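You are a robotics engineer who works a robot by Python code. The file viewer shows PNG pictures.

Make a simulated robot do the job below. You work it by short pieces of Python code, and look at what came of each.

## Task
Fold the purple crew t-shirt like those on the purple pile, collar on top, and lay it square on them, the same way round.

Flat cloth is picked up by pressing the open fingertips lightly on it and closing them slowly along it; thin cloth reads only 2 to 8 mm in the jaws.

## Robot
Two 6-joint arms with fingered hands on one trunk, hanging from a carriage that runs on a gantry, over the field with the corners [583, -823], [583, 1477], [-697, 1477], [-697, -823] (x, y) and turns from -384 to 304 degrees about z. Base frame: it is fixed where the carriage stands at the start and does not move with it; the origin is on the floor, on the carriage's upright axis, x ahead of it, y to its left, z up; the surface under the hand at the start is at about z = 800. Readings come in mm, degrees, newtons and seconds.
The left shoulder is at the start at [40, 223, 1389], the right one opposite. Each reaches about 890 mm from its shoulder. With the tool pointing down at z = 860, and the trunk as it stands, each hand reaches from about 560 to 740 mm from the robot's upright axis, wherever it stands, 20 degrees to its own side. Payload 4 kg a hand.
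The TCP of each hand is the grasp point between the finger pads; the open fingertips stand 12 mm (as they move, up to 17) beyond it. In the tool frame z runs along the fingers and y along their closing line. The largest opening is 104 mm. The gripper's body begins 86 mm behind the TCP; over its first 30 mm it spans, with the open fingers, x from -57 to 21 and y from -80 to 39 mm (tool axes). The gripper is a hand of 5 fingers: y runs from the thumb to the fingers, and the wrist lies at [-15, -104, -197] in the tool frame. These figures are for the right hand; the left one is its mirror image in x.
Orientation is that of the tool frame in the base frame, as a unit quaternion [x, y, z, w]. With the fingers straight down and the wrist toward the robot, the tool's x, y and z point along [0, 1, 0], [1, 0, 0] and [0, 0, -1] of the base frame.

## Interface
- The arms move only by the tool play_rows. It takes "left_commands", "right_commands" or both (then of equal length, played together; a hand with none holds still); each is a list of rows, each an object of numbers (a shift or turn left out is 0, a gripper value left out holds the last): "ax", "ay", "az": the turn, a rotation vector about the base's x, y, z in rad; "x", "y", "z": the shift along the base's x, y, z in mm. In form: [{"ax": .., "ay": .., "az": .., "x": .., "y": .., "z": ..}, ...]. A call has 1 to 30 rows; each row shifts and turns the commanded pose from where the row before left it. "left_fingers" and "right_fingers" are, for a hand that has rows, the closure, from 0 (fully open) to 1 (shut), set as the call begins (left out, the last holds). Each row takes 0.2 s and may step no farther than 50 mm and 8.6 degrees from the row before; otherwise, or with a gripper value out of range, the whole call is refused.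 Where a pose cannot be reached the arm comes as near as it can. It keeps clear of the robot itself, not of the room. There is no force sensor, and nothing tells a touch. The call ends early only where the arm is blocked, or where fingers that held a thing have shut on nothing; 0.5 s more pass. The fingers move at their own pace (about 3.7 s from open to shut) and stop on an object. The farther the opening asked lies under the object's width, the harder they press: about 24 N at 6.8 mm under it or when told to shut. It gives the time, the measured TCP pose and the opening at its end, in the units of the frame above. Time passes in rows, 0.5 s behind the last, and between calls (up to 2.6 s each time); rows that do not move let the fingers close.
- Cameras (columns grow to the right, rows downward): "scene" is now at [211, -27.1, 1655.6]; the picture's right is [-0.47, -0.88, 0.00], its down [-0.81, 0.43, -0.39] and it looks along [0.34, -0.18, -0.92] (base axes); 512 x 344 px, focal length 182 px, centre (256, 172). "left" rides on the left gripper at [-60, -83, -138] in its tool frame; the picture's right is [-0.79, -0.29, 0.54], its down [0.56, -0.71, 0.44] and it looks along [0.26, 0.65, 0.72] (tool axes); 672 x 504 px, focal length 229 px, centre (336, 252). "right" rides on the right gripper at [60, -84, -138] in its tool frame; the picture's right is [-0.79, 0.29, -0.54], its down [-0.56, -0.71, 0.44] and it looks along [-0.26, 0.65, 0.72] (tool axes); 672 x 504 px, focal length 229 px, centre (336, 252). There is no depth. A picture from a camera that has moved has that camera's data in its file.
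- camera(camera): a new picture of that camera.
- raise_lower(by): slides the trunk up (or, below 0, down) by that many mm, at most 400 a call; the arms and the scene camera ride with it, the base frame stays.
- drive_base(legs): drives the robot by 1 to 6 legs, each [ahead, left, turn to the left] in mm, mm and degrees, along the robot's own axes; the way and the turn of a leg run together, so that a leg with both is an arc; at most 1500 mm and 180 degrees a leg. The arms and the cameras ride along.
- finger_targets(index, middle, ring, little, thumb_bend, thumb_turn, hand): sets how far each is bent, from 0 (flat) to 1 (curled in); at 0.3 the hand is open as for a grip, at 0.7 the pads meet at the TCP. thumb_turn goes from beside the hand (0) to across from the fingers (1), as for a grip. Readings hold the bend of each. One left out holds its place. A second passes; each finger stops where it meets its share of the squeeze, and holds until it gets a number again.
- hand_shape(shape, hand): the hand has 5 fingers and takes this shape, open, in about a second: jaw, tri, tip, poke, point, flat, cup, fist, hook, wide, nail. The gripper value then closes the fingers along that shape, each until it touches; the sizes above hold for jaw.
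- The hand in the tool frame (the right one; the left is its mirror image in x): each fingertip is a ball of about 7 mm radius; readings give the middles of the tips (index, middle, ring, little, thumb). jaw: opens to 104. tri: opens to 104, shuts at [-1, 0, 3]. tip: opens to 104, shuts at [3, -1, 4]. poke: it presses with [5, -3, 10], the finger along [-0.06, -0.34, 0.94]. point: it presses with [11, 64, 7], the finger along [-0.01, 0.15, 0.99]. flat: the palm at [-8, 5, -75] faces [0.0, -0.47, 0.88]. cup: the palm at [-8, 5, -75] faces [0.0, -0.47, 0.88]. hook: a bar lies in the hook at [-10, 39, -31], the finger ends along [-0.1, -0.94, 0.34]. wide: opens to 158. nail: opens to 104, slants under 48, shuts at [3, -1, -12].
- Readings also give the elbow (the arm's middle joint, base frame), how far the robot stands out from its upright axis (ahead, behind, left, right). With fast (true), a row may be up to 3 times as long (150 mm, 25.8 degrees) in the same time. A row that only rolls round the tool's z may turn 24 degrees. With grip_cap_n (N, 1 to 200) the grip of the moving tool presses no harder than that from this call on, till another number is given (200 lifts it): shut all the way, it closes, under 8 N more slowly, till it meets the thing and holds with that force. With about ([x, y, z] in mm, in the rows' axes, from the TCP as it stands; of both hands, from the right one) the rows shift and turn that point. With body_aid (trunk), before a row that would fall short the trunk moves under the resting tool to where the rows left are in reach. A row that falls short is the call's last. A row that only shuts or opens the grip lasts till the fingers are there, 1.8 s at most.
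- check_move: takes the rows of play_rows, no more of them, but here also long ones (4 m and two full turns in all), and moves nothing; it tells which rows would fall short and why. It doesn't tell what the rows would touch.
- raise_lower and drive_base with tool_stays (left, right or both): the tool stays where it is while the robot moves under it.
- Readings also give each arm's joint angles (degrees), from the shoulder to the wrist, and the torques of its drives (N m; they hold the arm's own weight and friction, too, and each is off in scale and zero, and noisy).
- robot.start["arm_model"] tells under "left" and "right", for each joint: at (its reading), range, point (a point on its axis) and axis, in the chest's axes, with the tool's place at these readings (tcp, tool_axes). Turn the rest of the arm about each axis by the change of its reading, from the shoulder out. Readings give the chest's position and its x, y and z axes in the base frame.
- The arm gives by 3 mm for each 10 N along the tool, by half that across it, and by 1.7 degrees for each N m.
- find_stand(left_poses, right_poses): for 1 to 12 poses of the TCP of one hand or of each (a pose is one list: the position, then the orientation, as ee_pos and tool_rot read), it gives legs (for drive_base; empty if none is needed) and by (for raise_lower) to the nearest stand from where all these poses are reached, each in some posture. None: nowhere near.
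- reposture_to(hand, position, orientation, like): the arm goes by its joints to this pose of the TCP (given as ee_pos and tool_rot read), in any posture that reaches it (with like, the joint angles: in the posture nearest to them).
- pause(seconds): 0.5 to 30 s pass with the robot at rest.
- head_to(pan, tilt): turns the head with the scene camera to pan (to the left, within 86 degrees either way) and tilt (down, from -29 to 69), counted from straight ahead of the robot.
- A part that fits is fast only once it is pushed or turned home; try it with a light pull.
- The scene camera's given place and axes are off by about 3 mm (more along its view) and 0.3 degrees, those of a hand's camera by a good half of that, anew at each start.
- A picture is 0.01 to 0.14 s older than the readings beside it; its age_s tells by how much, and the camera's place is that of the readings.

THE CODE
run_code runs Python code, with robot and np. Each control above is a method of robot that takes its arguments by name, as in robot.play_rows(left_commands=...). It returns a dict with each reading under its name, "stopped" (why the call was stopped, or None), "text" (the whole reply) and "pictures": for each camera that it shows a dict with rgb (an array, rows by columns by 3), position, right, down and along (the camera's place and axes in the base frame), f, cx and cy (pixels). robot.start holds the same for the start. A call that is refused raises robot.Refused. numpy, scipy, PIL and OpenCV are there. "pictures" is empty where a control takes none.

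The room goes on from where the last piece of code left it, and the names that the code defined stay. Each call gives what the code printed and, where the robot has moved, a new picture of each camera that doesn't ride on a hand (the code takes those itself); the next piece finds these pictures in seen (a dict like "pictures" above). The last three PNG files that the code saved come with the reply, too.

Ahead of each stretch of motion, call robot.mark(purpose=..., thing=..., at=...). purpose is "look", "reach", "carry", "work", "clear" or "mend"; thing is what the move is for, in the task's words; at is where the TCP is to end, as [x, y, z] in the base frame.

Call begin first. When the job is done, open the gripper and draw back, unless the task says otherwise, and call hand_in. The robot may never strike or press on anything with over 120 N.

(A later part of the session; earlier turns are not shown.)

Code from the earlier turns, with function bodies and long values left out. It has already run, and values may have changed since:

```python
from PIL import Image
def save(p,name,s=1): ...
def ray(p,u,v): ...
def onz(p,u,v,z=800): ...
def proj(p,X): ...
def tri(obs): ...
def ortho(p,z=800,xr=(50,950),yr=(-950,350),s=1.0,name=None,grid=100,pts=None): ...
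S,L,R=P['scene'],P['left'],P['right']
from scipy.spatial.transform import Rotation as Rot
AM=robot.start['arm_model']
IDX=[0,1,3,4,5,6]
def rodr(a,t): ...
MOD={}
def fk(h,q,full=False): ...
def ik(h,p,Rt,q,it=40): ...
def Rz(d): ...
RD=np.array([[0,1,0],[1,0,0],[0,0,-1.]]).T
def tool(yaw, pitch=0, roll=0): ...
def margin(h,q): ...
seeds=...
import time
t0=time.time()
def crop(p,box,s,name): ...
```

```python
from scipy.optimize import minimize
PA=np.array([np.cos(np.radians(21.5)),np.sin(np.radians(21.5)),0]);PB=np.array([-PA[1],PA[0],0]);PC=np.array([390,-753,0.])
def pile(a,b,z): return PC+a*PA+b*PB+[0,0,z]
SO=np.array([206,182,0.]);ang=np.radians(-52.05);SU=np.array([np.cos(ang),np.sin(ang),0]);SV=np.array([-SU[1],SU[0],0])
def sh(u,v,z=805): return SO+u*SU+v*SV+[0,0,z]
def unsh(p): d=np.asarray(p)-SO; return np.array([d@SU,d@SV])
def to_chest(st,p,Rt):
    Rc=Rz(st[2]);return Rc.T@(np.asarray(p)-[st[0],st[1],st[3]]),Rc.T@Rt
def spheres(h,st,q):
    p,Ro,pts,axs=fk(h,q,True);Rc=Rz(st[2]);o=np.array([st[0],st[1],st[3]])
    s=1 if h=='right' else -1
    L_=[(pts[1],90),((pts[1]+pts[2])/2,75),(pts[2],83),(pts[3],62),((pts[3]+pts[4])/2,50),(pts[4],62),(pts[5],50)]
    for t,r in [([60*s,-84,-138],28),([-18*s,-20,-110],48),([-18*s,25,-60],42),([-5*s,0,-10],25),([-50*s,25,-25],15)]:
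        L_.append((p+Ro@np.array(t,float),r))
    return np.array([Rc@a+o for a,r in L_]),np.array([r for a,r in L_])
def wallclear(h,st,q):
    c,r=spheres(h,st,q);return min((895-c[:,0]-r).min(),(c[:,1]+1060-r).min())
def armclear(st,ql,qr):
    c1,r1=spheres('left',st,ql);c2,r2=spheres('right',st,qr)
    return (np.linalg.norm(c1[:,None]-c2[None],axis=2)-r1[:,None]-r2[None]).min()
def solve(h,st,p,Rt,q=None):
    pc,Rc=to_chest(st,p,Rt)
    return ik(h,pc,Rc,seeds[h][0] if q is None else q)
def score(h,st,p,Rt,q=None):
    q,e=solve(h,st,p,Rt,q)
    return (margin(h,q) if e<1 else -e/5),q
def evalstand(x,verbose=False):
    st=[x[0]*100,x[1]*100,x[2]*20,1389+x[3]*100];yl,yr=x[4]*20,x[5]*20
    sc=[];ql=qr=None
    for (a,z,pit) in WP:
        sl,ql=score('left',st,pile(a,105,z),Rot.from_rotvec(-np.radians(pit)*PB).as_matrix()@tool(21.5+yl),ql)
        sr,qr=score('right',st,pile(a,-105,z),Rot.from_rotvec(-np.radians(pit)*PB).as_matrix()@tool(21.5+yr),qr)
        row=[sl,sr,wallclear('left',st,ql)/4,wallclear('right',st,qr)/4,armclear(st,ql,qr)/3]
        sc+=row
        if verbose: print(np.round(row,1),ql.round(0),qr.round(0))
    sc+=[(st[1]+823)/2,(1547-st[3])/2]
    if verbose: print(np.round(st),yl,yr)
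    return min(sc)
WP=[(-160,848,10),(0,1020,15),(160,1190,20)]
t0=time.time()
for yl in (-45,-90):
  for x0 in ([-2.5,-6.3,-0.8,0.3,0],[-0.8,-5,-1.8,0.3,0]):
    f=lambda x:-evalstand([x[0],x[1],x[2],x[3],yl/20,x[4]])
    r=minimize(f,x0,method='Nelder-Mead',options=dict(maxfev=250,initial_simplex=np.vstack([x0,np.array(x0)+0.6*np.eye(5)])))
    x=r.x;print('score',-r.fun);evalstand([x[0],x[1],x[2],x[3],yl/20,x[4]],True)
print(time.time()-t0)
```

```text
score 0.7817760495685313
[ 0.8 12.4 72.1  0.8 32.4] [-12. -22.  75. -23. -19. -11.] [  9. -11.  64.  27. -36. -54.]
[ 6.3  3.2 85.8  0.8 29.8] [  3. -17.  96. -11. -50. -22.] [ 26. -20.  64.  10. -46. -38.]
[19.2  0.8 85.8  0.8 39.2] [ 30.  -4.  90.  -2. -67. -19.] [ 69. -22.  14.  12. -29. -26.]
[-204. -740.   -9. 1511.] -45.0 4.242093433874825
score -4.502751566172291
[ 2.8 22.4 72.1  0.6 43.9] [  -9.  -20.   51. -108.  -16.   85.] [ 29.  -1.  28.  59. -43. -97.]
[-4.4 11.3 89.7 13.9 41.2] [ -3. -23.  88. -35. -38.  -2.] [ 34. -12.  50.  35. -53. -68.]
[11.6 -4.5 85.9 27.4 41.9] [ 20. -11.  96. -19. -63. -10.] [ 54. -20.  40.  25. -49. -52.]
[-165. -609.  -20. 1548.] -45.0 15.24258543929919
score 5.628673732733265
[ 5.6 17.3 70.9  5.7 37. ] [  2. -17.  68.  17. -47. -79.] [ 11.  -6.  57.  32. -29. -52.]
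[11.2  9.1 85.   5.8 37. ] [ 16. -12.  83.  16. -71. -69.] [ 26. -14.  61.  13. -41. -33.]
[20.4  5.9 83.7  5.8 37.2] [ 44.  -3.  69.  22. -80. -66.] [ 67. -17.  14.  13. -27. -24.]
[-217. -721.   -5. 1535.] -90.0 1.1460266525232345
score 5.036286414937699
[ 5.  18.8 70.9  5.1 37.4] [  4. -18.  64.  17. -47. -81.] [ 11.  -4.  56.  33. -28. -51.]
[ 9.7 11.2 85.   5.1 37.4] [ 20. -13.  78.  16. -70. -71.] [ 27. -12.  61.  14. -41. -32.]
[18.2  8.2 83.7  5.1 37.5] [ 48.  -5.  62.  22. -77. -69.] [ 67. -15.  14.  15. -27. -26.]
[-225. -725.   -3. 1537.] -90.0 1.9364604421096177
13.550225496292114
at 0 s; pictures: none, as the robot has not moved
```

```python
def ev2(x,WPs,swap=False,verbose=False,rl=0,rr=0):
    st=[x[0]*100,x[1]*100,x[2]*20,1389+x[3]*100];yl,yr=x[4]*20,x[5]*20
    sc=[];ql=qr=None;s=-1 if swap else 1
    for (a,z,pit) in WPs:
        Rp=Rot.from_rotvec(-np.radians(pit)*PB).as_matrix()
        sl,ql=score('left',st,pile(a,105*s,z),Rp@tool(21.5+yl,0,rl),ql)
        sr,qr=score('right',st,pile(a,-105*s,z),Rp@tool(21.5+yr,0,rr),qr)
        row=[sl,sr,wallclear('left',st,ql)/4,wallclear('right',st,qr)/4,armclear(st,ql,qr)/3]
        sc+=row
        if verbose: print('   ',np.round(row,1),ql.round(0),qr.round(0))
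    sc+=[(st[1]+823)/2,(1547-st[3])/2,(583-st[0])/2]
    if verbose: print('   ',np.round(st),yl,yr)
    return min(sc)
t0=time.time()
for WPs in ([(-160,848,0)],[(160,1190,15)]):
  for yl,yr,x0,sw in [(0,0,[-3,-7,-0.5,0],0),(-45,0,[-2.5,-6.3,-0.8,0.],0),(-90,0,[-1.5,-5.5,-1.5,0.],0),(-90,-90,[0,-4,-2.5,0.],0),(-45,-45,[-2,-6,-1,0.],0),(-180,-180,[5,-4,-6,0.],1),(-135,-135,[4,-3,-5,0.],1)]:
    f=lambda x:-ev2([x[0],x[1],x[2],x[3],yl/20,yr/20],WPs,sw)
    r=minimize(f,x0,method='Nelder-Mead',options=dict(maxfev=200,initial_simplex=np.vstack([x0,np.array(x0)+0.6*np.eye(4)])))
    x=r.x;print('score',yl,yr,round(-r.fun,1));ev2([x[0],x[1],x[2],x[3],yl/20,yr/20],WPs,sw,True)
print(time.time()-t0)
```

```text
score 0 0 4.6
    [ 4.6  4.6 57.9  4.8 11.3] [ -3. -18.  64. -62. -45.  75.] [ 41. -18.  10.  14. -21. -45.]
    [-251. -727.  -20. 1504.] 0.0 0.0
score -45 0 7.5
    [ 7.5  7.5 74.1  7.5 37.2] [ -0. -16.  75. -13. -39.  -5.] [ 44. -16.  11.  16. -24. -43.]
    [-281. -715.  -16. 1485.] -45.0 0.0
score -90 0 9.1
    [ 9.2 15.6 71.8  9.1 36.4] [ 32. -14.  54.  21. -67. -63.] [ 44.  -7.  32.  13. -42. -30.]
    [-382. -707.   -5. 1395.] -90.0 0.0
score -90 -90 -11.6
    [-11.6  -9.7  76.7  -4.5  46. ] [-19. -23.  87. -31. -32.   2.] [  47.  -23.    2. -103.  -22.  108.]
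    [  -4. -413.  -68. 1477.] -90.0 -90.0
score -45 -45 5.9
    [ 5.9  5.9 74.1 18.4 20.9] [-11. -17.  72. -29. -26.  14.] [ 29. -17.   8. -92. -16.  89.]
    [-200. -677.  -24. 1535.] -45.0 -45.0
score -180 -180 6.3
    [ 6.3  6.3 18.8 73.3 11.3] [ 33. -17.  17.   8. -19. -35.] [ -1. -17.  56. -65. -37.  77.]
    [ 570. -452. -125. 1534.] -180.0 -180.0
score -135 -135 5.2
    [ 5.2  5.2 19.6 72.1 20.9] [ 32. -18.   7. -83. -18.  81.] [ -8. -18.  74. -26. -30.  11.]
    [ 482. -388. -113. 1514.] -135.0 -135.0
score 0 0 5.0
    [ 5.   5.  84.1  5.  11.3] [ 53. -18.  71. -39. -79.  27.] [ 85. -18.  12.   8. -46. -12.]
    [-234. -724.   -5. 1350.] 0.0 0.0
score -45 0 9.0
    [ 9.   9.  84.5 13.6 37.2] [ 61. -14.  73.  -7. -85. -17.] [ 88. -14.  14.  11. -51. -14.]
    [-241. -690.   -4. 1311.] -45.0 0.0
score -90 0 13.2
    [13.2 13.2 82.9 13.3 36.4] [ 64. -10.  42.  22. -76. -66.] [ 73. -10.  15.  12. -38. -19.]
    [-246. -694.    0. 1479.] -90.0 0.0
score -90 -90 -3.4
    [-3.4 -3.4 80.4 46.6 15.6] [ 36. -23.  92. -15. -90. -37.] [ 66. -23.  27. -34. -63.  66.]
    [ -74. -337.  -34. 1457.] -90.0 -90.0
score -45 -45 4.5
    [ 4.5  4.6 84.5 31.3 20.9] [ 55. -18.  74. -15. -81. -13.] [ 85. -18.   8. -25. -49.  46.]
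    [-233. -618.   -8. 1350.] -45.0 -45.0
score -180 -180 -36.2
    [-36.2 -36.2   6.3  43.6   0.8] [  24.  -23.  144.  -37. -115.  -57.] [ -32.  -23.  144. -164.  115. -172.]
    [ 637. -431. -131. 1449.] -180.0 -180.0
score -135 -135 -23.2
    [-23.2 -23.2  19.1  86.9  20.7] [ -36.  -23.  144. -164.   83.  116.] [ -66.  -23.  144. -156.   52. -172.]
    [ 507. -488.  -91. 1584.] -135.0 -135.0
23.11355757713318
at 0 s; pictures: none, as the robot has not moved
```

```python
for nm,(u,v) in dict(A=(613,366),B=(714,752),arm=(190,273),cuffb=(223,242)).items():
    q=onz(R,u/2,v/2,805);print('R',nm,q.round(0),unsh(q).round(0))
for nm,(u,v) in dict(cufft=(1029,568),cuffb=(1259,409)).items():
    q=onz(L,u/2,v/2,805);print('L',nm,q.round(0),unsh(q).round(0))
for nm,(u,v) in dict(A=(705,376),colF=(584,798),colN=(684,851),armF=(586,567),armN=(880,701),cuffN=(914,703),shF=(528,714),cufft=(477,600)).items():
    q=onz(S,u/3,v/3,805);print('S',nm,q.round(0),unsh(q).round(0))
H=37.95
def evpath(st,LP,RP,verbose=False):
    sc=[];ql=qr=None
    for (pl,Rl),(pr,Rr) in zip(LP,RP):
        sl,ql=score('left',st,pl,Rl,ql);sr,qr=score('right',st,pr,Rr,qr)
        row=[sl,sr,-ql[4]-5,-qr[4]-5,armclear(st,ql,qr)/3]
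        sc+=row
        if verbose: print('   ',np.round(row,1),ql.round(0),qr.round(0),round(wallclear('left',st,ql)),round(wallclear('right',st,qr)))
    sc+=[(st[1]+823)/2,(1547-st[3])/2,(583-st[0])/2]
    return min(sc)
def beststand(LP,RP,x0,fixz=None):
    mk=lambda x:[x[0]*100,x[1]*100,x[2]*20,fixz if fixz else 1389+x[3]*100]
    x0=np.array([x0[0]/100,x0[1]/100,x0[2]/20,(x0[3]-1389)/100])
    r=minimize(lambda x:-evpath(mk(x),LP,RP),x0,method='Nelder-Mead',options=dict(maxfev=250,initial_simplex=np.vstack([x0,x0+0.6*np.eye(4)])))
    st=mk(r.x);print('stand',np.round(st),'score',round(-r.fun,1));evpath(st,LP,RP,True);return st
LP=[(sh(215,335,818),tool(H-12)),(sh(215,135,970),tool(H,15)),(sh(215,-45,840),tool(H+8,25))]
RP=[(sh(660,220,818),tool(H)),(sh(660,135,870),tool(H,15)),(sh(660,70,835),tool(H,30))]
for x0 in ([180,-300,38,1389],[100,-200,15,1389]):
    beststand(LP,RP,x0,1389)
    beststand(LP,RP,x0)
```

```text
R A [ 837. -225.  805.] [709. 247.]
R B [ 446. -527.  805.] [ 706. -247.]
R arm [585. 102. 805.] [296. 250.]
R cuffb [633. 117. 805.] [314. 297.]
L cufft [612. 276. 805.] [175. 378.]
L cuffb [631. 115. 805.] [314. 294.]
S A [ 833. -223.  805.] [705. 245.]
S colF [270. 230. 805.] [ 1. 80.]
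S colN [147. 134. 805.] [  1. -75.]
S armF [584. 109. 805.] [290. 253.]
S armN [ 186. -201.  805.] [ 289. -252.]
S cuffN [ 160. -244.  805.] [ 307. -298.]
S shF [412. 264. 805.] [ 62. 213.]
S cufft [614. 281. 805.] [173. 382.]
stand [ 189. -352.   39. 1389.] score 1.2
    [ 9.6 21.7 20.8 45.1 88.7] [ 50.  -6.  12.   5. -26. -14.] [ 12.  -1.  75.  -3. -50.   2.] 236 37
    [ 2.3 20.4 53.8 36.2 48.3] [ -5. -21. 117. -12. -59. -12.] [-10.  -3. 103.  -4. -41.   1.] 413 117
    [ 1.2 20.4  1.2  1.2 50. ] [-40. -22. 109. -11.  -6.  -8.] [-24.  -3.  97. -12.  -6.   9.] 565 175
stand [ 205. -405.   40. 1352.] score 10.2
    [10.9 15.6 26.6 50.2 88.7] [ 54.  -2.  13.  13. -32. -22.] [ 15.  -7.  77. -10. -55.   4.] 236 37
    [14.  10.6 62.9 42.3 51.5] [  0.  -9. 120.  -4. -68.  -7.] [ -7. -12. 106. -11. -47.  -2.] 413 117
    [10.2 10.2 10.5 10.2 46.8] [-38. -13. 116. -12. -16.   2.] [-23. -13. 105.  -7. -15.  -6.] 565 175
stand [ 108. -343.   23. 1389.] score 13.6
    [15.8 13.6 22.8 22.3 82.9] [ 47.   4.  18.   5. -28.  -3.] [ 48.  -9.  16.  -1. -27.  -9.] 236 37
    [13.6 13.6 53.4 37.9 60.9] [ -5.  -9. 115. -20. -58.  12.] [ 12.  -9.  81.   6. -43. -19.] 413 117
    [13.8 18.  13.6 18.1 76.8] [ -38.   -9.   98. -100.  -19.  102.] [ -3.  -5.  89.  31. -23. -39.] 565 175
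stand [ 141. -341.   25. 1413.] score 13.6
    [22.7 14.  23.7 29.4 82.5] [ 41.   3.  25.   6. -29.  -5.] [ 34.  -9.  36.  -3. -34.  -8.] 236 37
    [13.6 13.6 48.7 34.7 60.2] [-10.  -9. 115. -18. -54.  10.] [  6.  -9.  85.   5. -40. -18.] 413 117
    [18.5 18.2 13.6 13.6 81.4] [ -40.   -5.   94. -112.  -19.  118.] [ -9.  -5.  90.  34. -19. -42.] 565 175
at 0 s; pictures: none, as the robot has not moved
```

```python
from scipy.spatial.transform import Slerp
from scipy.interpolate import PchipInterpolator
RDG={'r':robot.start}
def upd(r):
    RDG['r']=r;return r
def pose(h):
    r=RDG['r'];return np.array(r[h+'_ee_pos'],float),Rot.from_quat(r[h+'_tool_rot']).as_matrix()
def stand():
    r=RDG['r'];c=r['chest position'];ax=r['chest axes'][0];return [c[0],c[1],np.degrees(np.arctan2(ax[1],ax[0])),c[2]]
def show(r=None,tips=False):
    r=r or RDG['r']
    print('t',r['clock'],'stopped',r['stopped'],'stand',np.round(stand(),1))
    for h in ('left','right'):
        p,Ro=pose(h)
        print(' ',h,p,'uv',unsh(p).round(0),'gap',r[h+'_finger_gap'],'q',np.array(r[h+'_joint angles'])[IDX],'tq',np.array(r[h+'_joint torques'])[IDX])
        if tips: print('    ',r[h+'_fingertips'],r[h+'_bend'])
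def leg_to(x,y,hd):
    s=stand();th=np.radians((hd-s[2]+180)%360-180);d=Rz(s[2])[:2,:2].T@np.array([x-s[0],y-s[1]])
    if abs(th)>1e-4:
        V=np.array([[np.sin(th),-(1-np.cos(th))],[1-np.cos(th),np.sin(th)]])/th;d=np.linalg.solve(V,d)
    return [float(d[0]),float(d[1]),float(np.degrees(th))]
def quat(Rm): return [float(a) for a in Rot.from_matrix(Rm).as_quat()]
def fl(p): return [round(float(a),1) for a in p]
LP=[(sh(215,335,818),tool(H-12)),(sh(215,135,970),tool(H,5)),(sh(215,-45,840),tool(H+8,12))]
RP=[(sh(660,220,818),tool(H)),(sh(660,135,870),tool(H,15)),(sh(660,70,835),tool(H,25))]
for st in ([185,-395,38,1389],[195,-385,36,1389],[190,-385,33,1389]):
    print(st);evpath(st,LP,RP,True)
q,e=ik('right',np.array([520,-218,980-1389.]),tool(0),seeds['right'][0]);print(q,e)
robot.mark(purpose='reach',thing='purple t-shirt, far hem corner and sleeve',at=fl(sh(660,220,818)))
r=upd(robot.reposture_to(hand='right',position=[520,-218,980],orientation=quat(tool(0)),like=[float(a) for a in np.insert(q,2,0)]))
show()
r=upd(robot.drive_base(legs=[leg_to(192,-385,35)]))
show();print(r['text'])
```

```text
[185, -395, 38, 1389]
    [-5.5 17.  17.5 42.  88.7] [ 57.  -2.   2.  11. -23. -19.] [ 19.  -6.  65.  -8. -47.   4.] 255 37
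    [-238.2   14.   -54.3   36.2   88.7] [170.  -6.   2. 128.  49. 172.] [ -4.  -9.  97.  -8. -41.  -2.] 530 117
    [-231.5   13.9  -99.7   13.1   81.9] [170. -23.   2. 121.  95. 172.] [-18.  -9.  98.  -5. -18.  -4.] 444 173
[195, -385, 36, 1389]
    [-0.5 15.2 25.4 42.5 88.7] [ 47.  -0.  20.  11. -30. -18.] [ 18.  -8.  66.  -8. -48.   2.] 239 37
    [15.1 12.  69.3 36.5 56.4] [  1.  -8. 116.  -8. -74.  -2.] [ -5. -11.  99.  -7. -41.  -5.] 404 117
    [ 9.2 12.5 23.9 14.2 50.4] [-35. -14. 114. -18. -29.   9.] [-19. -10. 100.  -0. -19. -11.] 555 173
[190, -385, 33, 1389]
    [23.3 13.  28.1 40.9 85.5] [ 44.   2.  25.  12. -33. -16.] [ 21. -10.  62.  -9. -46.  -0.] 236 37
    [18.8  9.8 69.4 36.8 58.9] [ -1.  -4. 117.  -7. -74.   3.] [ -3. -13.  96.  -6. -42. -10.] 404 117
    [10.9 11.  22.9 16.4 53. ] [-37. -12. 113. -23. -28.  17.] [-16. -12.  99.   5. -21. -19.] 555 173
[ 10.52585492 -10.80295329 107.50798877  -9.79339572 -80.74466382
  -3.26194097] 0.026267391761613558
t 4.9 stopped None stand [  -0.     0.     0.  1389.1]
  left [ 592.7  424.6 1046.2] uv [ 47. 454.] gap 103.5 q [ 25.5  25.4  92.8  25.1 -80.9   1.2] tq [22.93 10.43  9.77 -0.67  0.94  0.12]
  right [ 519.7 -217.8  980.2] uv [508.   2.] gap 103.8 q [ 10.5 -11.  107.5 -10.2 -80.8  -3.4] tq [10.93 -1.5   8.32 -0.75  0.7   0.  ]
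t 7.6 stopped None stand [ 190.6 -380.7   35.1 1389.1]
  left [ 430.9  307.7 1046.2] uv [ 39. 255.] gap 103.5 q [ 25.5  25.4  92.8  25.1 -80.9   1.2] tq [23.19  9.42  9.55 -0.65  0.86  0.08]
  right [ 741.1 -260.   980. ] uv [678. 150.] gap 103.8 q [ 10.5 -10.9 107.5 -10.1 -80.8  -3.3] tq [10.37 -1.34  8.76 -0.8   0.86 -0.05]
clock: 7.6
left_ee_pos: [430.9, 307.7, 1046.2]
left_tool_rot: [0.461, 0.887, 0.001, 0.0]
left_finger_gap: 103.5
left_shape: jaw
left_bend: [0.3, 0.3, 0.3, 0.3, 0.3, 0.98]
left_fingertips: [[-10.8, 58.4, 2.5], [10.2, 58.8, 4.4], [30.5, 59.5, 0.7], [55.3, 55.0, -17.9], [-0.3, -58.8, 1.7]]
left_joint angles: [25.5, 25.4, 0.0, 92.8, 25.1, -80.9, 1.2]
left_joint torques: [23.19, 9.42, -0.05, 9.55, -0.65, 0.86, 0.08]
left_elbow: [142.1, 38.0, 1122.0]
right_ee_pos: [741.1, -260.0, 980.0]
right_tool_rot: [0.462, 0.887, -0.002, 0.001]
right_finger_gap: 103.8
right_shape: jaw
right_bend: [0.3, 0.3, 0.3, 0.3, 0.3, 0.98]
right_fingertips: [[10.9, 57.5, 2.6], [-10.1, 58.7, 4.2], [-30.4, 59.2, -0.4], [-54.7, 55.4, -17.8], [-0.6, -58.9, 2.1]]
right_joint angles: [10.5, -10.9, 0.0, 107.5, -10.1, -80.8, -3.3]
right_joint torques: [10.37, -1.34, -0.25, 8.76, -0.8, 0.86, -0.05]
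right_elbow: [388.9, -434.0, 1062.0]
trunk travel left (down, up): [-642.0, 158.0]
robot x, y, heading: [188.1, -380.8, 35.0]
stands out: [670.0, 90.0, 490.0, 290.0]
chest position: [190.6, -380.7, 1389.1]
chest axes: [[0.8179, 0.5754, -0.0001], [-0.5754, 0.8179, 0.0002], [0.0002, -0.0001, 1.0]]
head pan, tilt: [-28.0, 67.3]
at 8 s; pictures: scene
```

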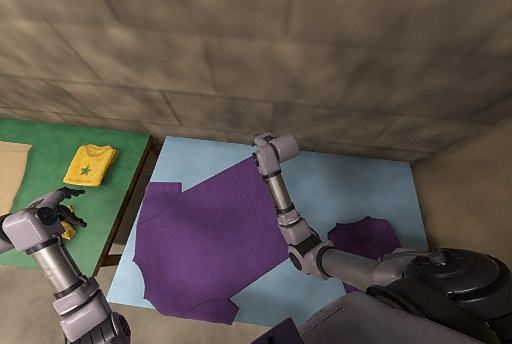

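```python
def pics(cs=('scene','left','right')):
    return {c:robot.camera(camera=c)['pictures'][c] for c in cs}
P1=pics()
save(P1['scene'],'s.png',3);save(P1['left'],'l.png',2);save(P1['right'],'r.png',2)
print(P1['scene']['position'])
```

```text
[ 378.8 -281.5 1655.6]
at 8 s; pictures: s.png, l.png, r.png
```

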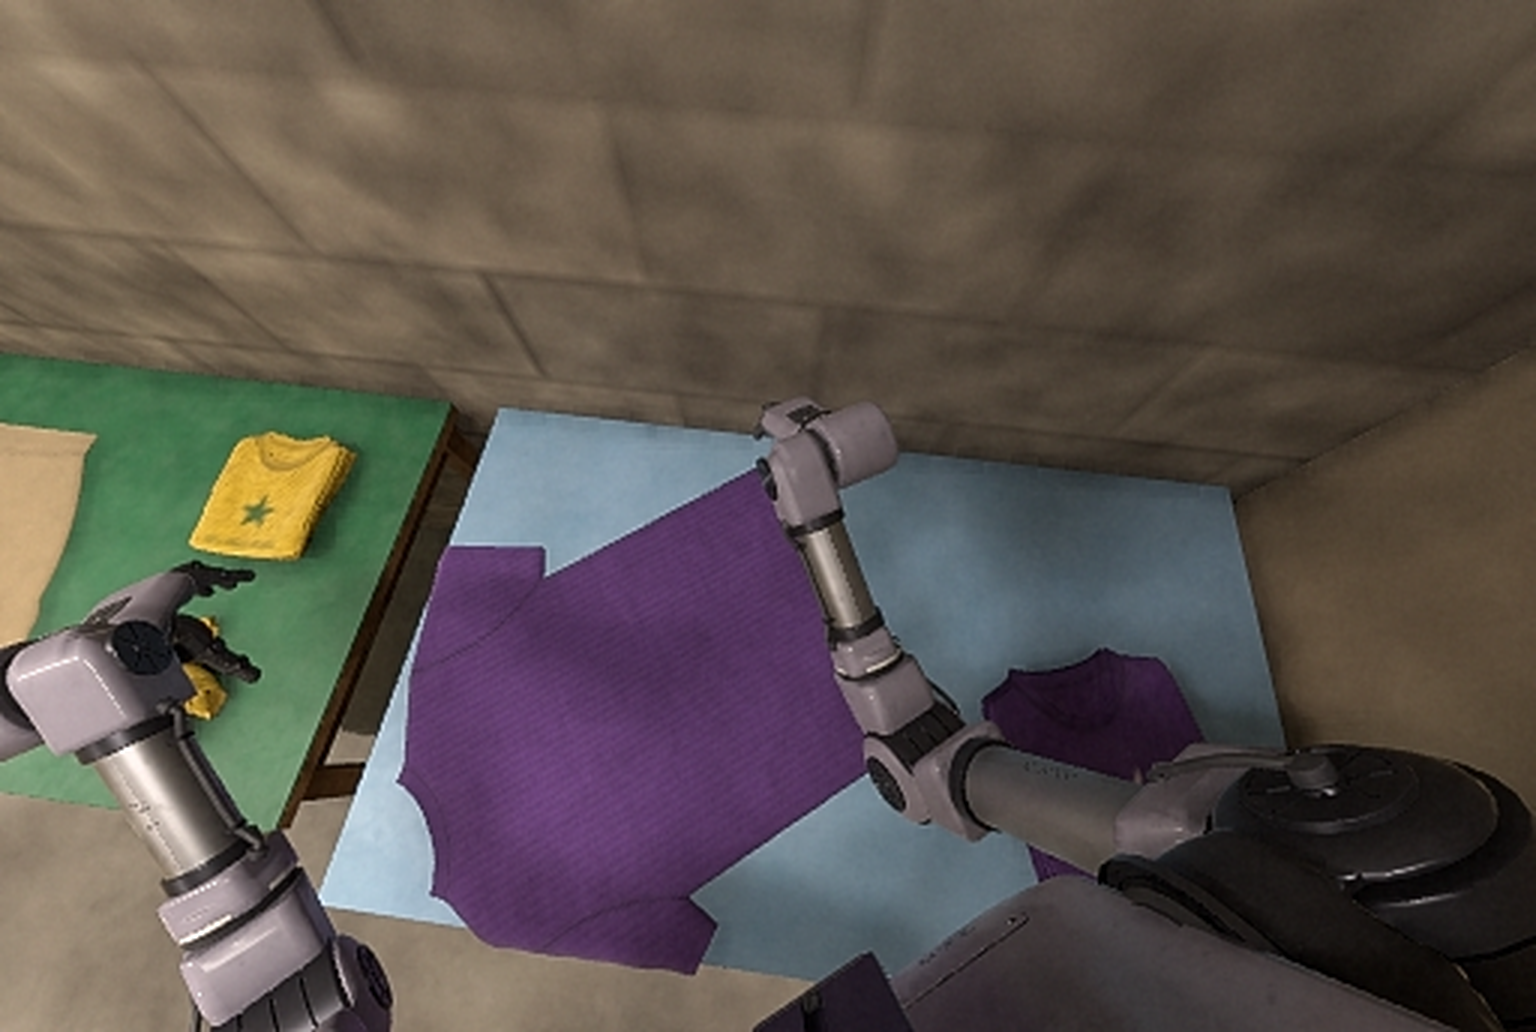

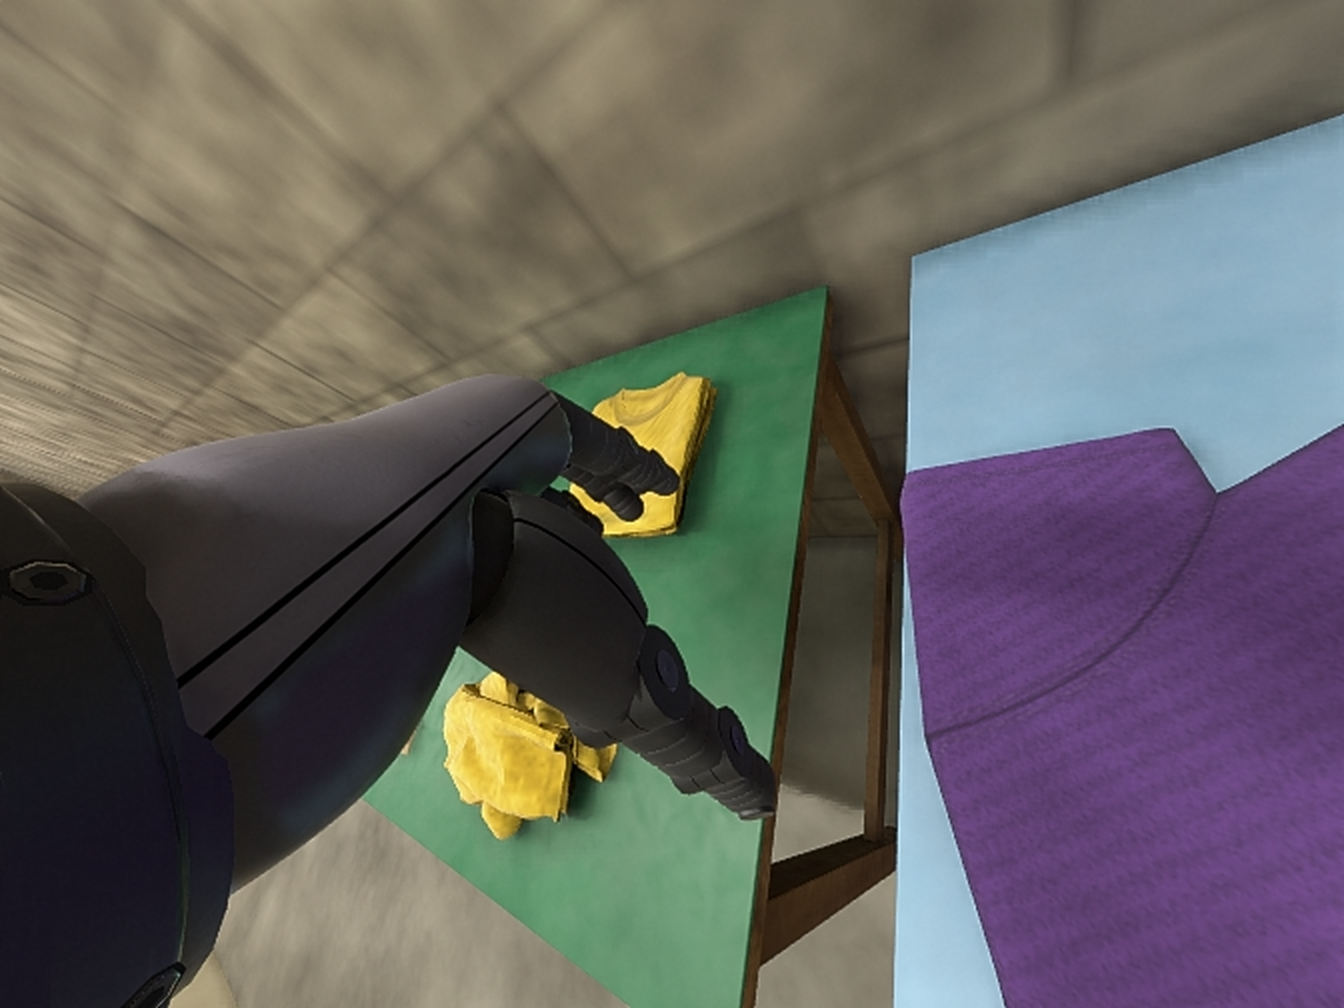

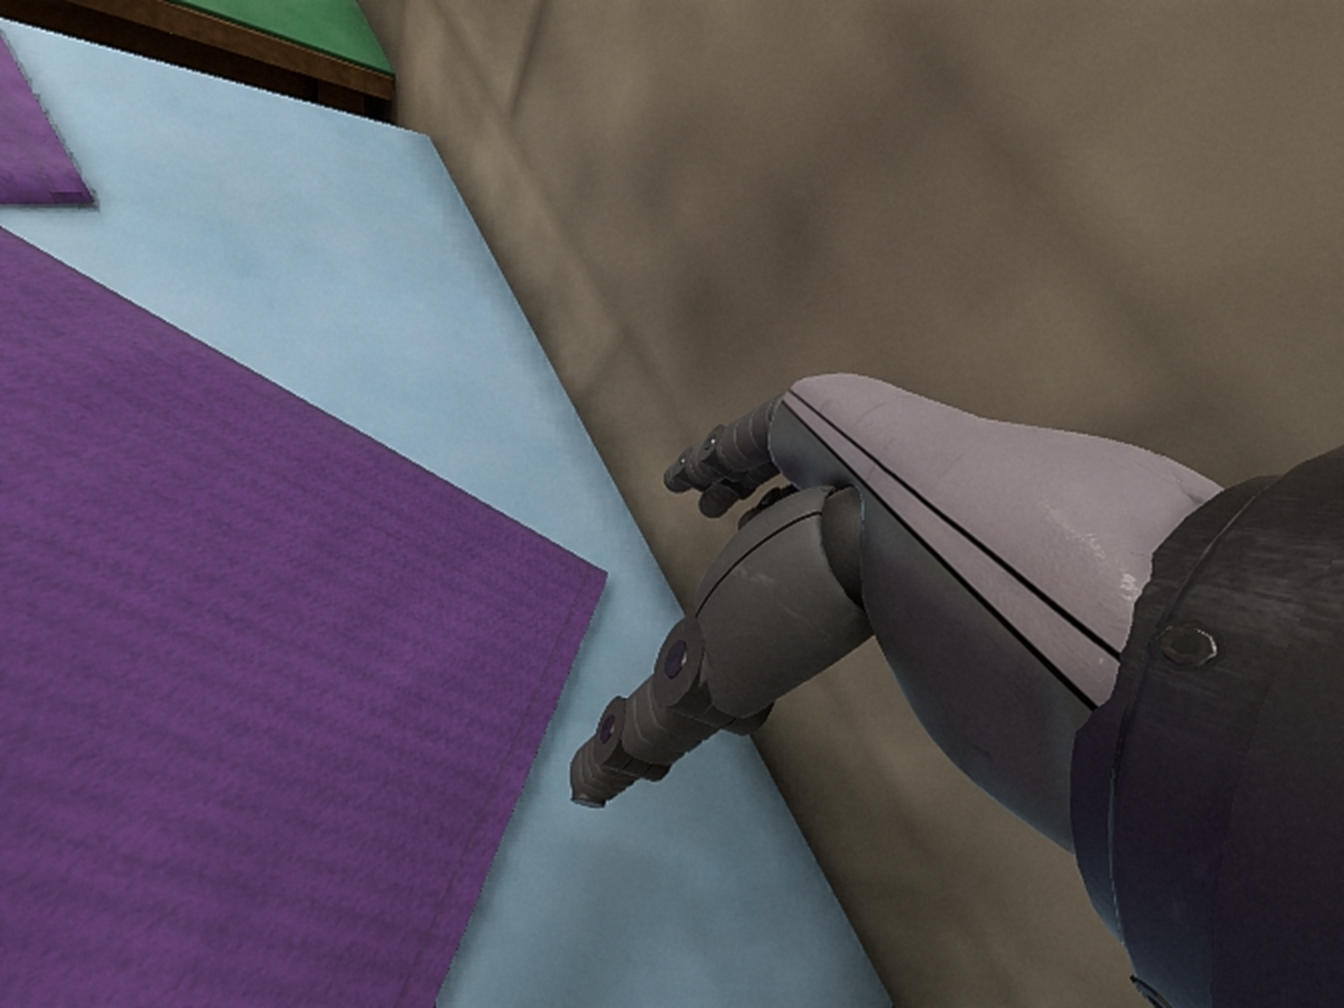

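```python
S1,L1,R1=P1['scene'],P1['left'],P1['right']
print('table',tri([(L,828/2,368/2),(R,281/2,79/2),(L1,912/2,256/2),(R1,428/2,135/2)]))
print('A',tri([(R,613/2,366/2),(R1,607/2,572/2)]))
print('cuffb',tri([(L,1259/2,409/2),(R,223/2,242/2),(L1,1172/2,429/2),(R1,96/2,203/2)]))
print('arm',tri([(R,190/2,273/2),(L1,1217/2,493/2)]))
print('tableS',tri([(S,433/3,466/3),(S1,498/3,408/3)]),tri([(S,589/3,936/3),(S1,318/3,905/3)]),tri([(S,1024/3,220/3),(S1,1229/3,488/3)]))
print('pile',tri([(S,341,119.6),(R,442.2,360.5),(S1,1102/3,647/3)]))
print('pile',tri([(R,404,358.2),(S1,1011/3,669/3)]))
for z in (800,804,808):
  print(z,[onz(L1,u/2,v/2,z).round(0) for u,v in [(908,473),(1172,429),(912,256),(895,1000)]])
ortho(S1,z=804,name='o_scene.png')
```

```text
table (array([887.22657105, 275.92205155, 801.47769285]), [array([-0.1, -0.4]), array([0.4, 0.1]), array([-0.1,  0.7]), array([-0.2, -0.3])])
A (array([ 833.71370339, -224.29379466,  807.87232984]), [array([-0.2, -0.3]), array([0.1, 0.6])])
cuffb (array([632.00519834, 115.24408295, 805.25994743]), [array([-1. , -0.3]), array([0.6, 0.9]), array([0. , 0.2]), array([-1.2, -1.3])])
arm (array([584.70350277, 102.45020466, 804.41151055]), [array([-0.5,  0.3]), array([ 0.1, -0.8])])
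tableS (array([879.60990737, 277.81066178, 810.53353613]), [array([0., 0.]), array([ 0., -0.])]) (array([115.90499238, 280.34975728, 800.20043144]), [array([0.7, 0.4]), array([-0.2, -0.8])]) (array([  889.49124582, -1029.74322213,   791.6628533 ]), [array([0.1, 0. ]), array([-0.1, -0.1])])
pile (array([ 574.20911298, -759.33266499,  826.30203874]), [array([-0., -0.]), array([0.2, 0.4]), array([-0.1, -0.2])])
pile (array([ 522.6297143 , -622.63482087,  830.05423054]), [array([-0.2, -0.6]), array([0.2, 0.3])])
800 [array([618., 275., 800.]), array([636., 114., 800.]), array([891., 276., 800.]), array([269., 275., 800.])]
804 [array([616., 274., 804.]), array([633., 115., 804.]), array([886., 275., 804.]), array([271., 274., 804.])]
808 [array([613., 273., 808.]), array([631., 116., 808.]), array([881., 274., 808.]), array([272., 273., 808.])]
at 8 s; pictures: o_scene.png
```

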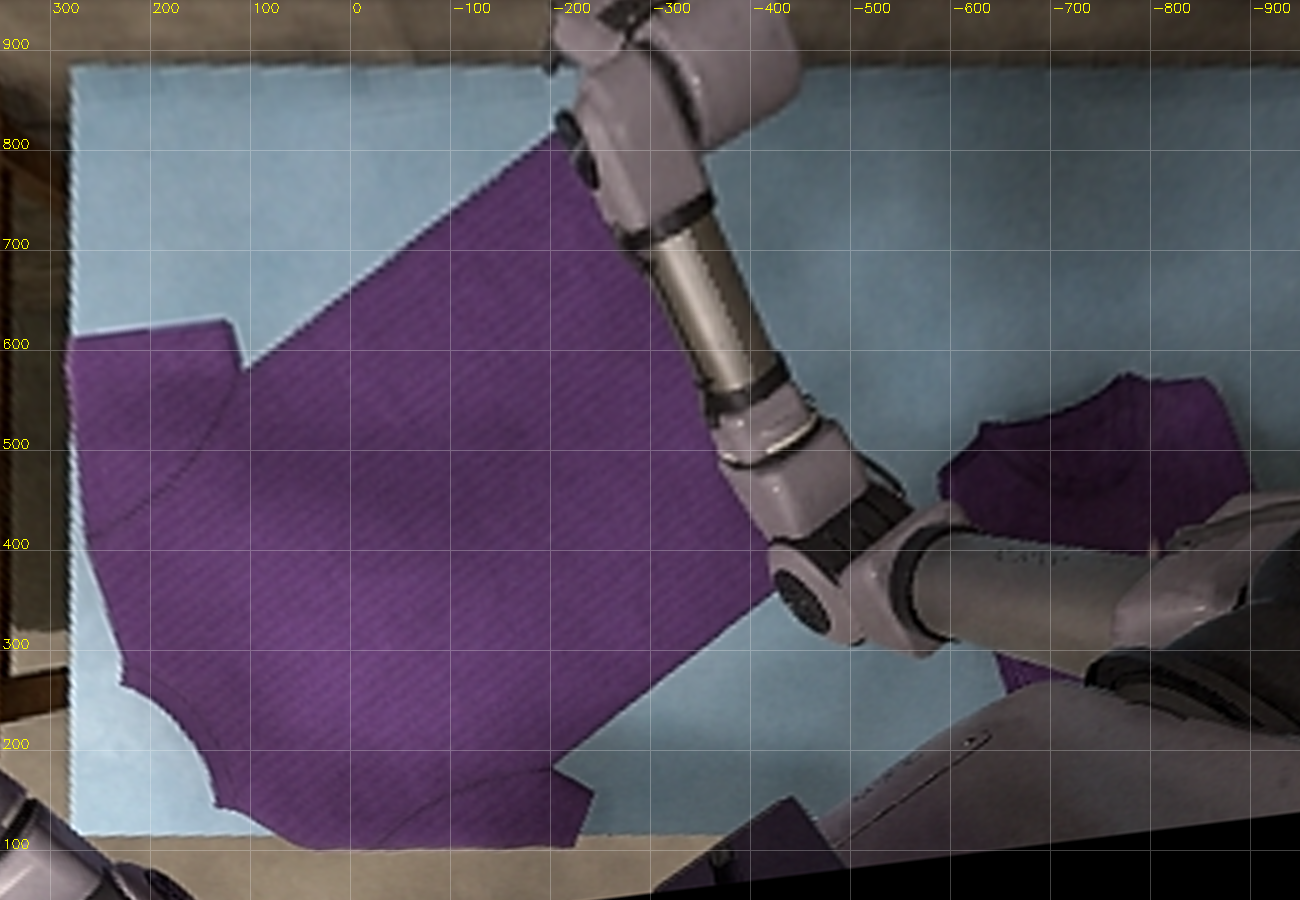

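```python
CMD={}
def cur(h): return CMD.get(h) or pose(h)
def resync(): CMD.clear()
def dense(h,wps,n,ease=True,ts=None):
    pts=[cur(h)]+list(wps)
    Pp=np.array([a for a,b in pts]);Rs=Rot.from_matrix([b for a,b in pts])
    if ts is None:
        d=np.linalg.norm(np.diff(Pp,axis=0),axis=1)+1e-3+100*np.array([(Rs[i+1]*Rs[i].inv()).magnitude() for i in range(len(pts)-1)])
        ts=np.r_[0,np.cumsum(d)]
    ts=np.array(ts,float);ts/=ts[-1]
    s=np.arange(1,n+1)/n
    if ease: s=0.4*s+0.6*(0.5-0.5*np.cos(np.pi*s))
    s=np.clip(s,0,1)
    pp=PchipInterpolator(ts,Pp)(s);rr=Slerp(ts,Rs)(s).as_matrix()
    return list(zip(pp,rr))
def rows(h,path):
    p0,R0=cur(h);out=[]
    for p,Rm in path:
        d=p-p0;a=Rot.from_matrix(Rm@R0.T).as_rotvec()
        out.append(dict(x=float(d[0]),y=float(d[1]),z=float(d[2]),ax=float(a[0]),ay=float(a[1]),az=float(a[2])));p0,R0=p,Rm
    return out
def sim(left=None,right=None,st=None,every=1,pr=True):
    st=st or stand();qs={h:np.array(RDG['r'][h+'_joint angles'])[IDX] for h in ('left','right')}
    n=len(left or right);worst=99
    for i in range(n):
        s=''
        for h,pa in (('left',left),('right',right)):
            if pa:
                m,q=score(h,st,*pa[i],qs[h]);dq=np.abs(q-qs[h]).max();qs[h]=q;worst=min(worst,m)
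                s+=' %s m%5.1f dq%3.0f w%4.0f %s'%(h[0],m,dq,wallclear(h,st,q),q.round(0))
        if pr and (i%every==0 or i==n-1): print(i,s,'arms',round(armclear(st,qs['left'],qs['right'])))
    return worst
def args(left,right):
    kw={}
    if left: kw['left_commands']=rows('left',left)
    if right: kw['right_commands']=rows('right',right)
    return kw
def chk(left=None,right=None):
    print(robot.check_move(**args(left,right))['text'])
def go(left=None,right=None,lf=None,rf=None,**extra):
    kw=args(left,right)
    if lf is not None: kw['left_fingers']=lf
    if rf is not None: kw['right_fingers']=rf
    r=upd(robot.play_rows(**kw,**extra))
    for h,pa in (('left',left),('right',right)):
        if pa:
            CMD[h]=pa[-1];p,Rm=pose(h)
            print(h,'err',(p-pa[-1][0]).round(1),np.degrees(Rot.from_matrix(Rm@pa[-1][1].T).as_rotvec()).round(1),'gap',r[h+'_finger_gap'])
    if r['stopped']: print('STOPPED',r['stopped']);resync()
    return r
GL=np.array([592,218,0.]);YL=20
GR=sh(665,217,0)
lp=dense('left',[(GL+[-15,5,890],tool(YL+3)),(GL+[0,0,838],tool(YL))],11)
rp=dense('right',[(GR+[-8,-6,880],tool(H)),(GR+[0,0,838],tool(H))],11)
sim(lp,rp,every=2);chk(lp,rp)
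```

```text
0  l m 34.4 dq  3 w 399 [ 26.  23.  92.  23. -81.   0.] r m 12.1 dq  2 w  78 [ 11. -11. 106. -10. -80.  -3.] arms 266
2  l m 36.9 dq  4 w 359 [ 28.  16.  88.  18. -78.  -4.] r m 12.5 dq  3 w  68 [ 12. -11. 100. -10. -75.  -3.] arms 266
4  l m 31.3 dq  5 w 313 [ 29.   8.  79.  13. -71.  -8.] r m 13.2 dq  4 w  57 [ 14. -10.  92.  -9. -69.  -2.] arms 266
6  l m 26.8 dq  7 w 276 [ 32.   4.  66.  11. -62. -13.] r m 14.1 dq  4 w  46 [ 15.  -9.  84.  -8. -62.  -2.] arms 261
8  l m 25.0 dq  8 w 253 [ 35.   2.  52.  13. -52. -19.] r m 14.9 dq  4 w  39 [ 17.  -8.  76.  -7. -56.  -1.] arms 259
10  l m 24.6 dq  7 w 244 [ 40.   2.  37.  16. -43. -24.] r m 15.3 dq  2 w  36 [ 18.  -8.  71.  -7. -52.  -0.] arms 265
every row is in reach
left fingertips at the last pose, as now bent (base frame): [[651.0, 227.0, 835.0], [644.0, 247.0, 834.0], [637.0, 267.0, 838.0], [625.0, 288.0, 856.0], [537.0, 198.0, 836.0]]
right fingertips at the last pose, as now bent (base frame): [[825.0, -165.0, 835.0], [839.0, -181.0, 834.0], [852.0, -197.0, 838.0], [863.0, -219.0, 856.0], [740.0, -245.0, 836.0]]
at 8 s; pictures: scene
```

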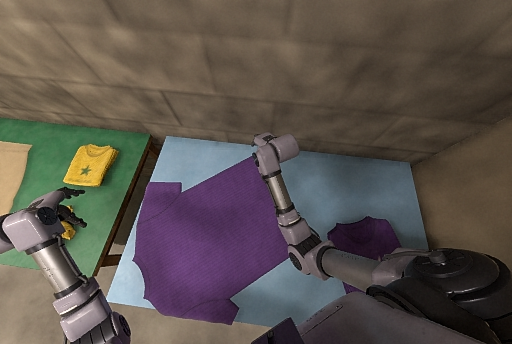

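```python
robot.mark(purpose='reach',thing='purple t-shirt, far sleeve and far hem corner',at=fl(GR+[0,0,818]))
go(lp,rp,lf=0.53,rf=0.53);show(tips=True)
P2=pics(('left','right'));save(P2['left'],'l.png',2);save(P2['right'],'r.png',2)
```

```text
left err [ 0.1 -0.3  0.3] [-0.   0.2 -0. ] gap 48.7
right err [ 0.  -0.6  0. ] [-0.2  0.1 -0.1] gap 48.7
t 10.4 stopped None stand [ 190.9 -381.1   35.1 1389.1]
  left [592.1 217.7 838.3] uv [209. 326.] gap 48.7 q [ 40.4   1.6  37.3  15.8 -42.9 -24.1] tq [28.23  1.87 10.69 -0.53  0.69  0.14]
     [[-8.4, 31.3, 3.7], [10.2, 30.9, 3.4], [28.9, 31.6, -0.1], [50.3, 32.5, -12.2], [0.1, -31.7, 2.7]] [0.51, 0.52, 0.51, 0.51, 0.51, 1.0]
  right [ 786.1 -209.5  838. ] uv [665. 217.] gap 48.7 q [ 17.7  -7.7  70.8  -7.3 -51.8  -0.3] tq [12.6  -1.22  9.54 -0.9   0.69 -0.04]
     [[7.5, 30.8, 3.7], [-9.6, 32.2, 3.4], [-29.3, 31.4, 0.1], [-50.4, 32.0, -11.3], [0.3, -31.9, 2.8]] [0.51, 0.51, 0.51, 0.51, 0.51, 1.0]
at 10 s; pictures: scene, l.png, r.png
```

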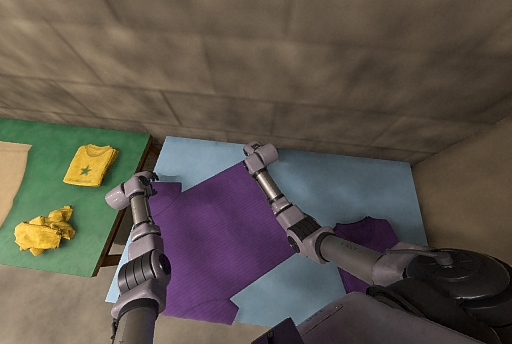

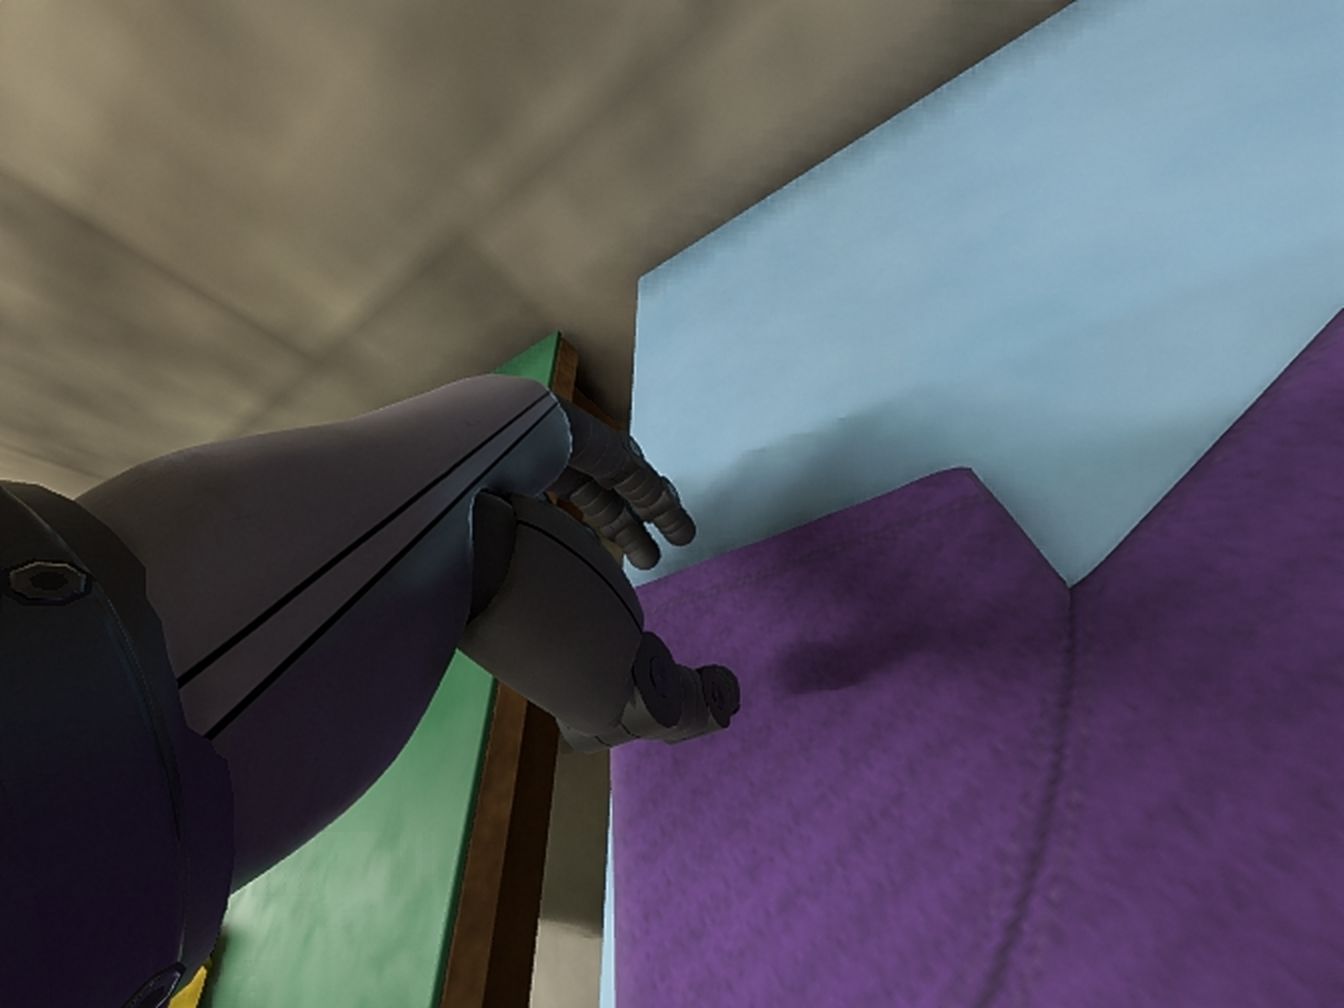

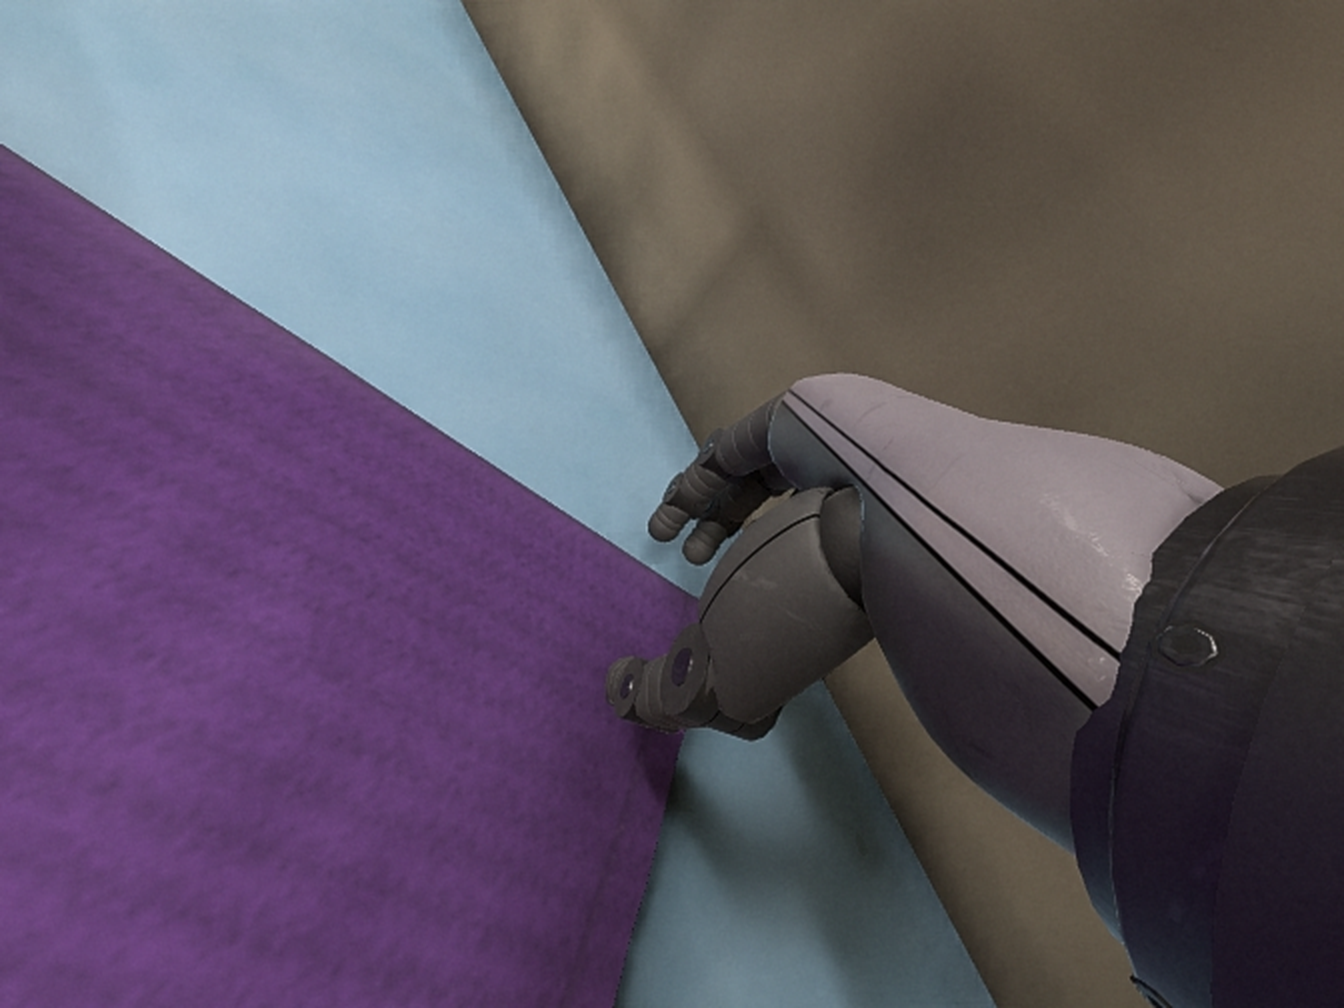

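```python
L2,R2=P2['left'],P2['right']
print('table',tri([(L,828/2,368/2),(L1,912/2,256/2),(L2,639/2,278/2)]))
print('cuffb',tri([(L,1259/2,409/2),(L1,1172/2,429/2),(L2,970/2,467/2)]))
print('arm',tri([(L1,1217/2,493/2),(L2,1072/2,587/2)]))
for z in (803,806):
    print(z,'cuff',[onz(L2,u/2,v/2,z).round(1) for u,v in [(640,585),(750,545),(950,468)]])
    print(z,'side',[unsh(onz(R2,u/2,v/2,z)).round(1) for u,v in [(0,143),(400,404),(690,592),(680,740),(615,1005)]])
print('table edge R',[onz(R2,u/2,v/2,801).round(1) for u,v in [(462,0),(690,425),(995,1005)]],[onz(R1,u/2,v/2,801).round(1) for u,v in [(428,135),(680,605),(890,1000)]])
def tips(h):
    p,Rm=pose(h);return np.array(RDG['r'][h+'_fingertips'])@Rm.T+p
print(tips('left').round(0));print([unsh(t).round(0) for t in tips('right')])
```

```text
table (array([886.59220377, 275.72854641, 802.55889696]), [array([-0. , -0.6]), array([-0.1,  0.5]), array([-0. ,  0.3])])
cuffb (array([631.33260613, 115.16934432, 805.80722754]), [array([-0.1, -0.3]), array([0.3, 0.4]), array([-0.6,  0. ])])
arm (array([583.47170484, 102.77939036, 804.77036076]), [array([0., 0.]), array([-0., -0.])])
803 cuff [array([619.1, 263.5, 803. ]), array([625. , 202.9, 803. ]), array([634.7, 120.5, 803. ])]
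803 side [array([407.7, 248.4]), array([544.7, 248.5]), array([693.8, 249.2]), array([709.9, 186.6]), array([711.9, 110.7])]
806 cuff [array([617.6, 261.2, 806. ]), array([623.4, 201.7, 806. ]), array([633. , 120.7, 806. ])]
806 side [array([411.2, 246.4]), array([545.7, 246.5]), array([692.3, 247.2]), array([708.1, 185.7]), array([710. , 111.1])]
table edge R [array([889.5, 272.2, 801. ]), array([ 890.3, -121.4,  801. ]), array([ 887. , -447.7,  801. ])] [array([887.7, 276. , 801. ]), array([ 888.3, -274.7,  801. ]), array([ 887.1, -603. ,  801. ])]
[[624. 220. 835.]
 [618. 238. 835.]
 [612. 256. 838.]
 [606. 276. 850.]
 [562. 207. 836.]]
[array([658., 247.]), array([675., 249.]), array([695., 248.]), array([716., 249.]), array([665., 185.])]
at 10 s; pictures: none, as the robot has not moved
```

```python
dl=Rz(YL)[:,0]
GL=GL-2*dl;GR=GR-2*SV
go(dense('left',[(GL+[0,0,813],tool(YL))],4),dense('right',[(GR+[0,0,813],tool(H))],4));show(tips=True)
def hands(box=(230,170,440,400),s=4,name='h.png'):
    p=pics(('left','right'))
    a=Image.fromarray(p['left']['rgb']).crop(box);b=Image.fromarray(p['right']['rgb']).crop((672-box[2],box[1],672-box[0],box[3]))
    im=Image.new('RGB',(a.width*2,a.height));im.paste(a,(0,0));im.paste(b,(a.width,0))
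    im=im.resize((im.width*s,im.height*s),Image.BICUBIC)
    Image.fromarray((255*(np.array(im)/255.)**0.7).astype(np.uint8)).save(name);return p
P3=hands(box=(280,190,480,400))
```

```text
left err [1.  0.4 1.1] [ 0.  0. -0.] gap 48.7
right err [0.7 0.1 0.8] [-0.2  0.1 -0.1] gap 48.7
t 11.6 stopped None stand [ 191.  -381.    35.1 1389.1]
  left [591.1 217.7 814.1] uv [209. 326.] gap 48.7 q [ 45.9   1.7  22.5  19.4 -33.9 -28.9] tq [27.37  1.36  9.04 -0.6   0.5   0.11]
     [[-8.4, 31.3, 3.7], [10.2, 30.9, 3.4], [28.9, 31.6, -0.1], [50.3, 32.5, -12.2], [0.5, -33.0, 3.9]] [0.51, 0.52, 0.51, 0.51, 0.51, 1.0]
  right [ 785.2 -210.1  813.8] uv [665. 216.] gap 48.7 q [ 18.1  -7.3  65.6  -7.3 -47.1   0.4] tq [13.08 -0.59  9.36 -0.87  0.7  -0.04]
     [[7.5, 30.8, 3.7], [-9.6, 32.2, 3.4], [-29.3, 31.4, 0.1], [-50.4, 32.0, -11.3], [0.3, -31.9, 2.8]] [0.51, 0.51, 0.51, 0.51, 0.51, 1.0]
at 12 s; pictures: scene, h.png
```

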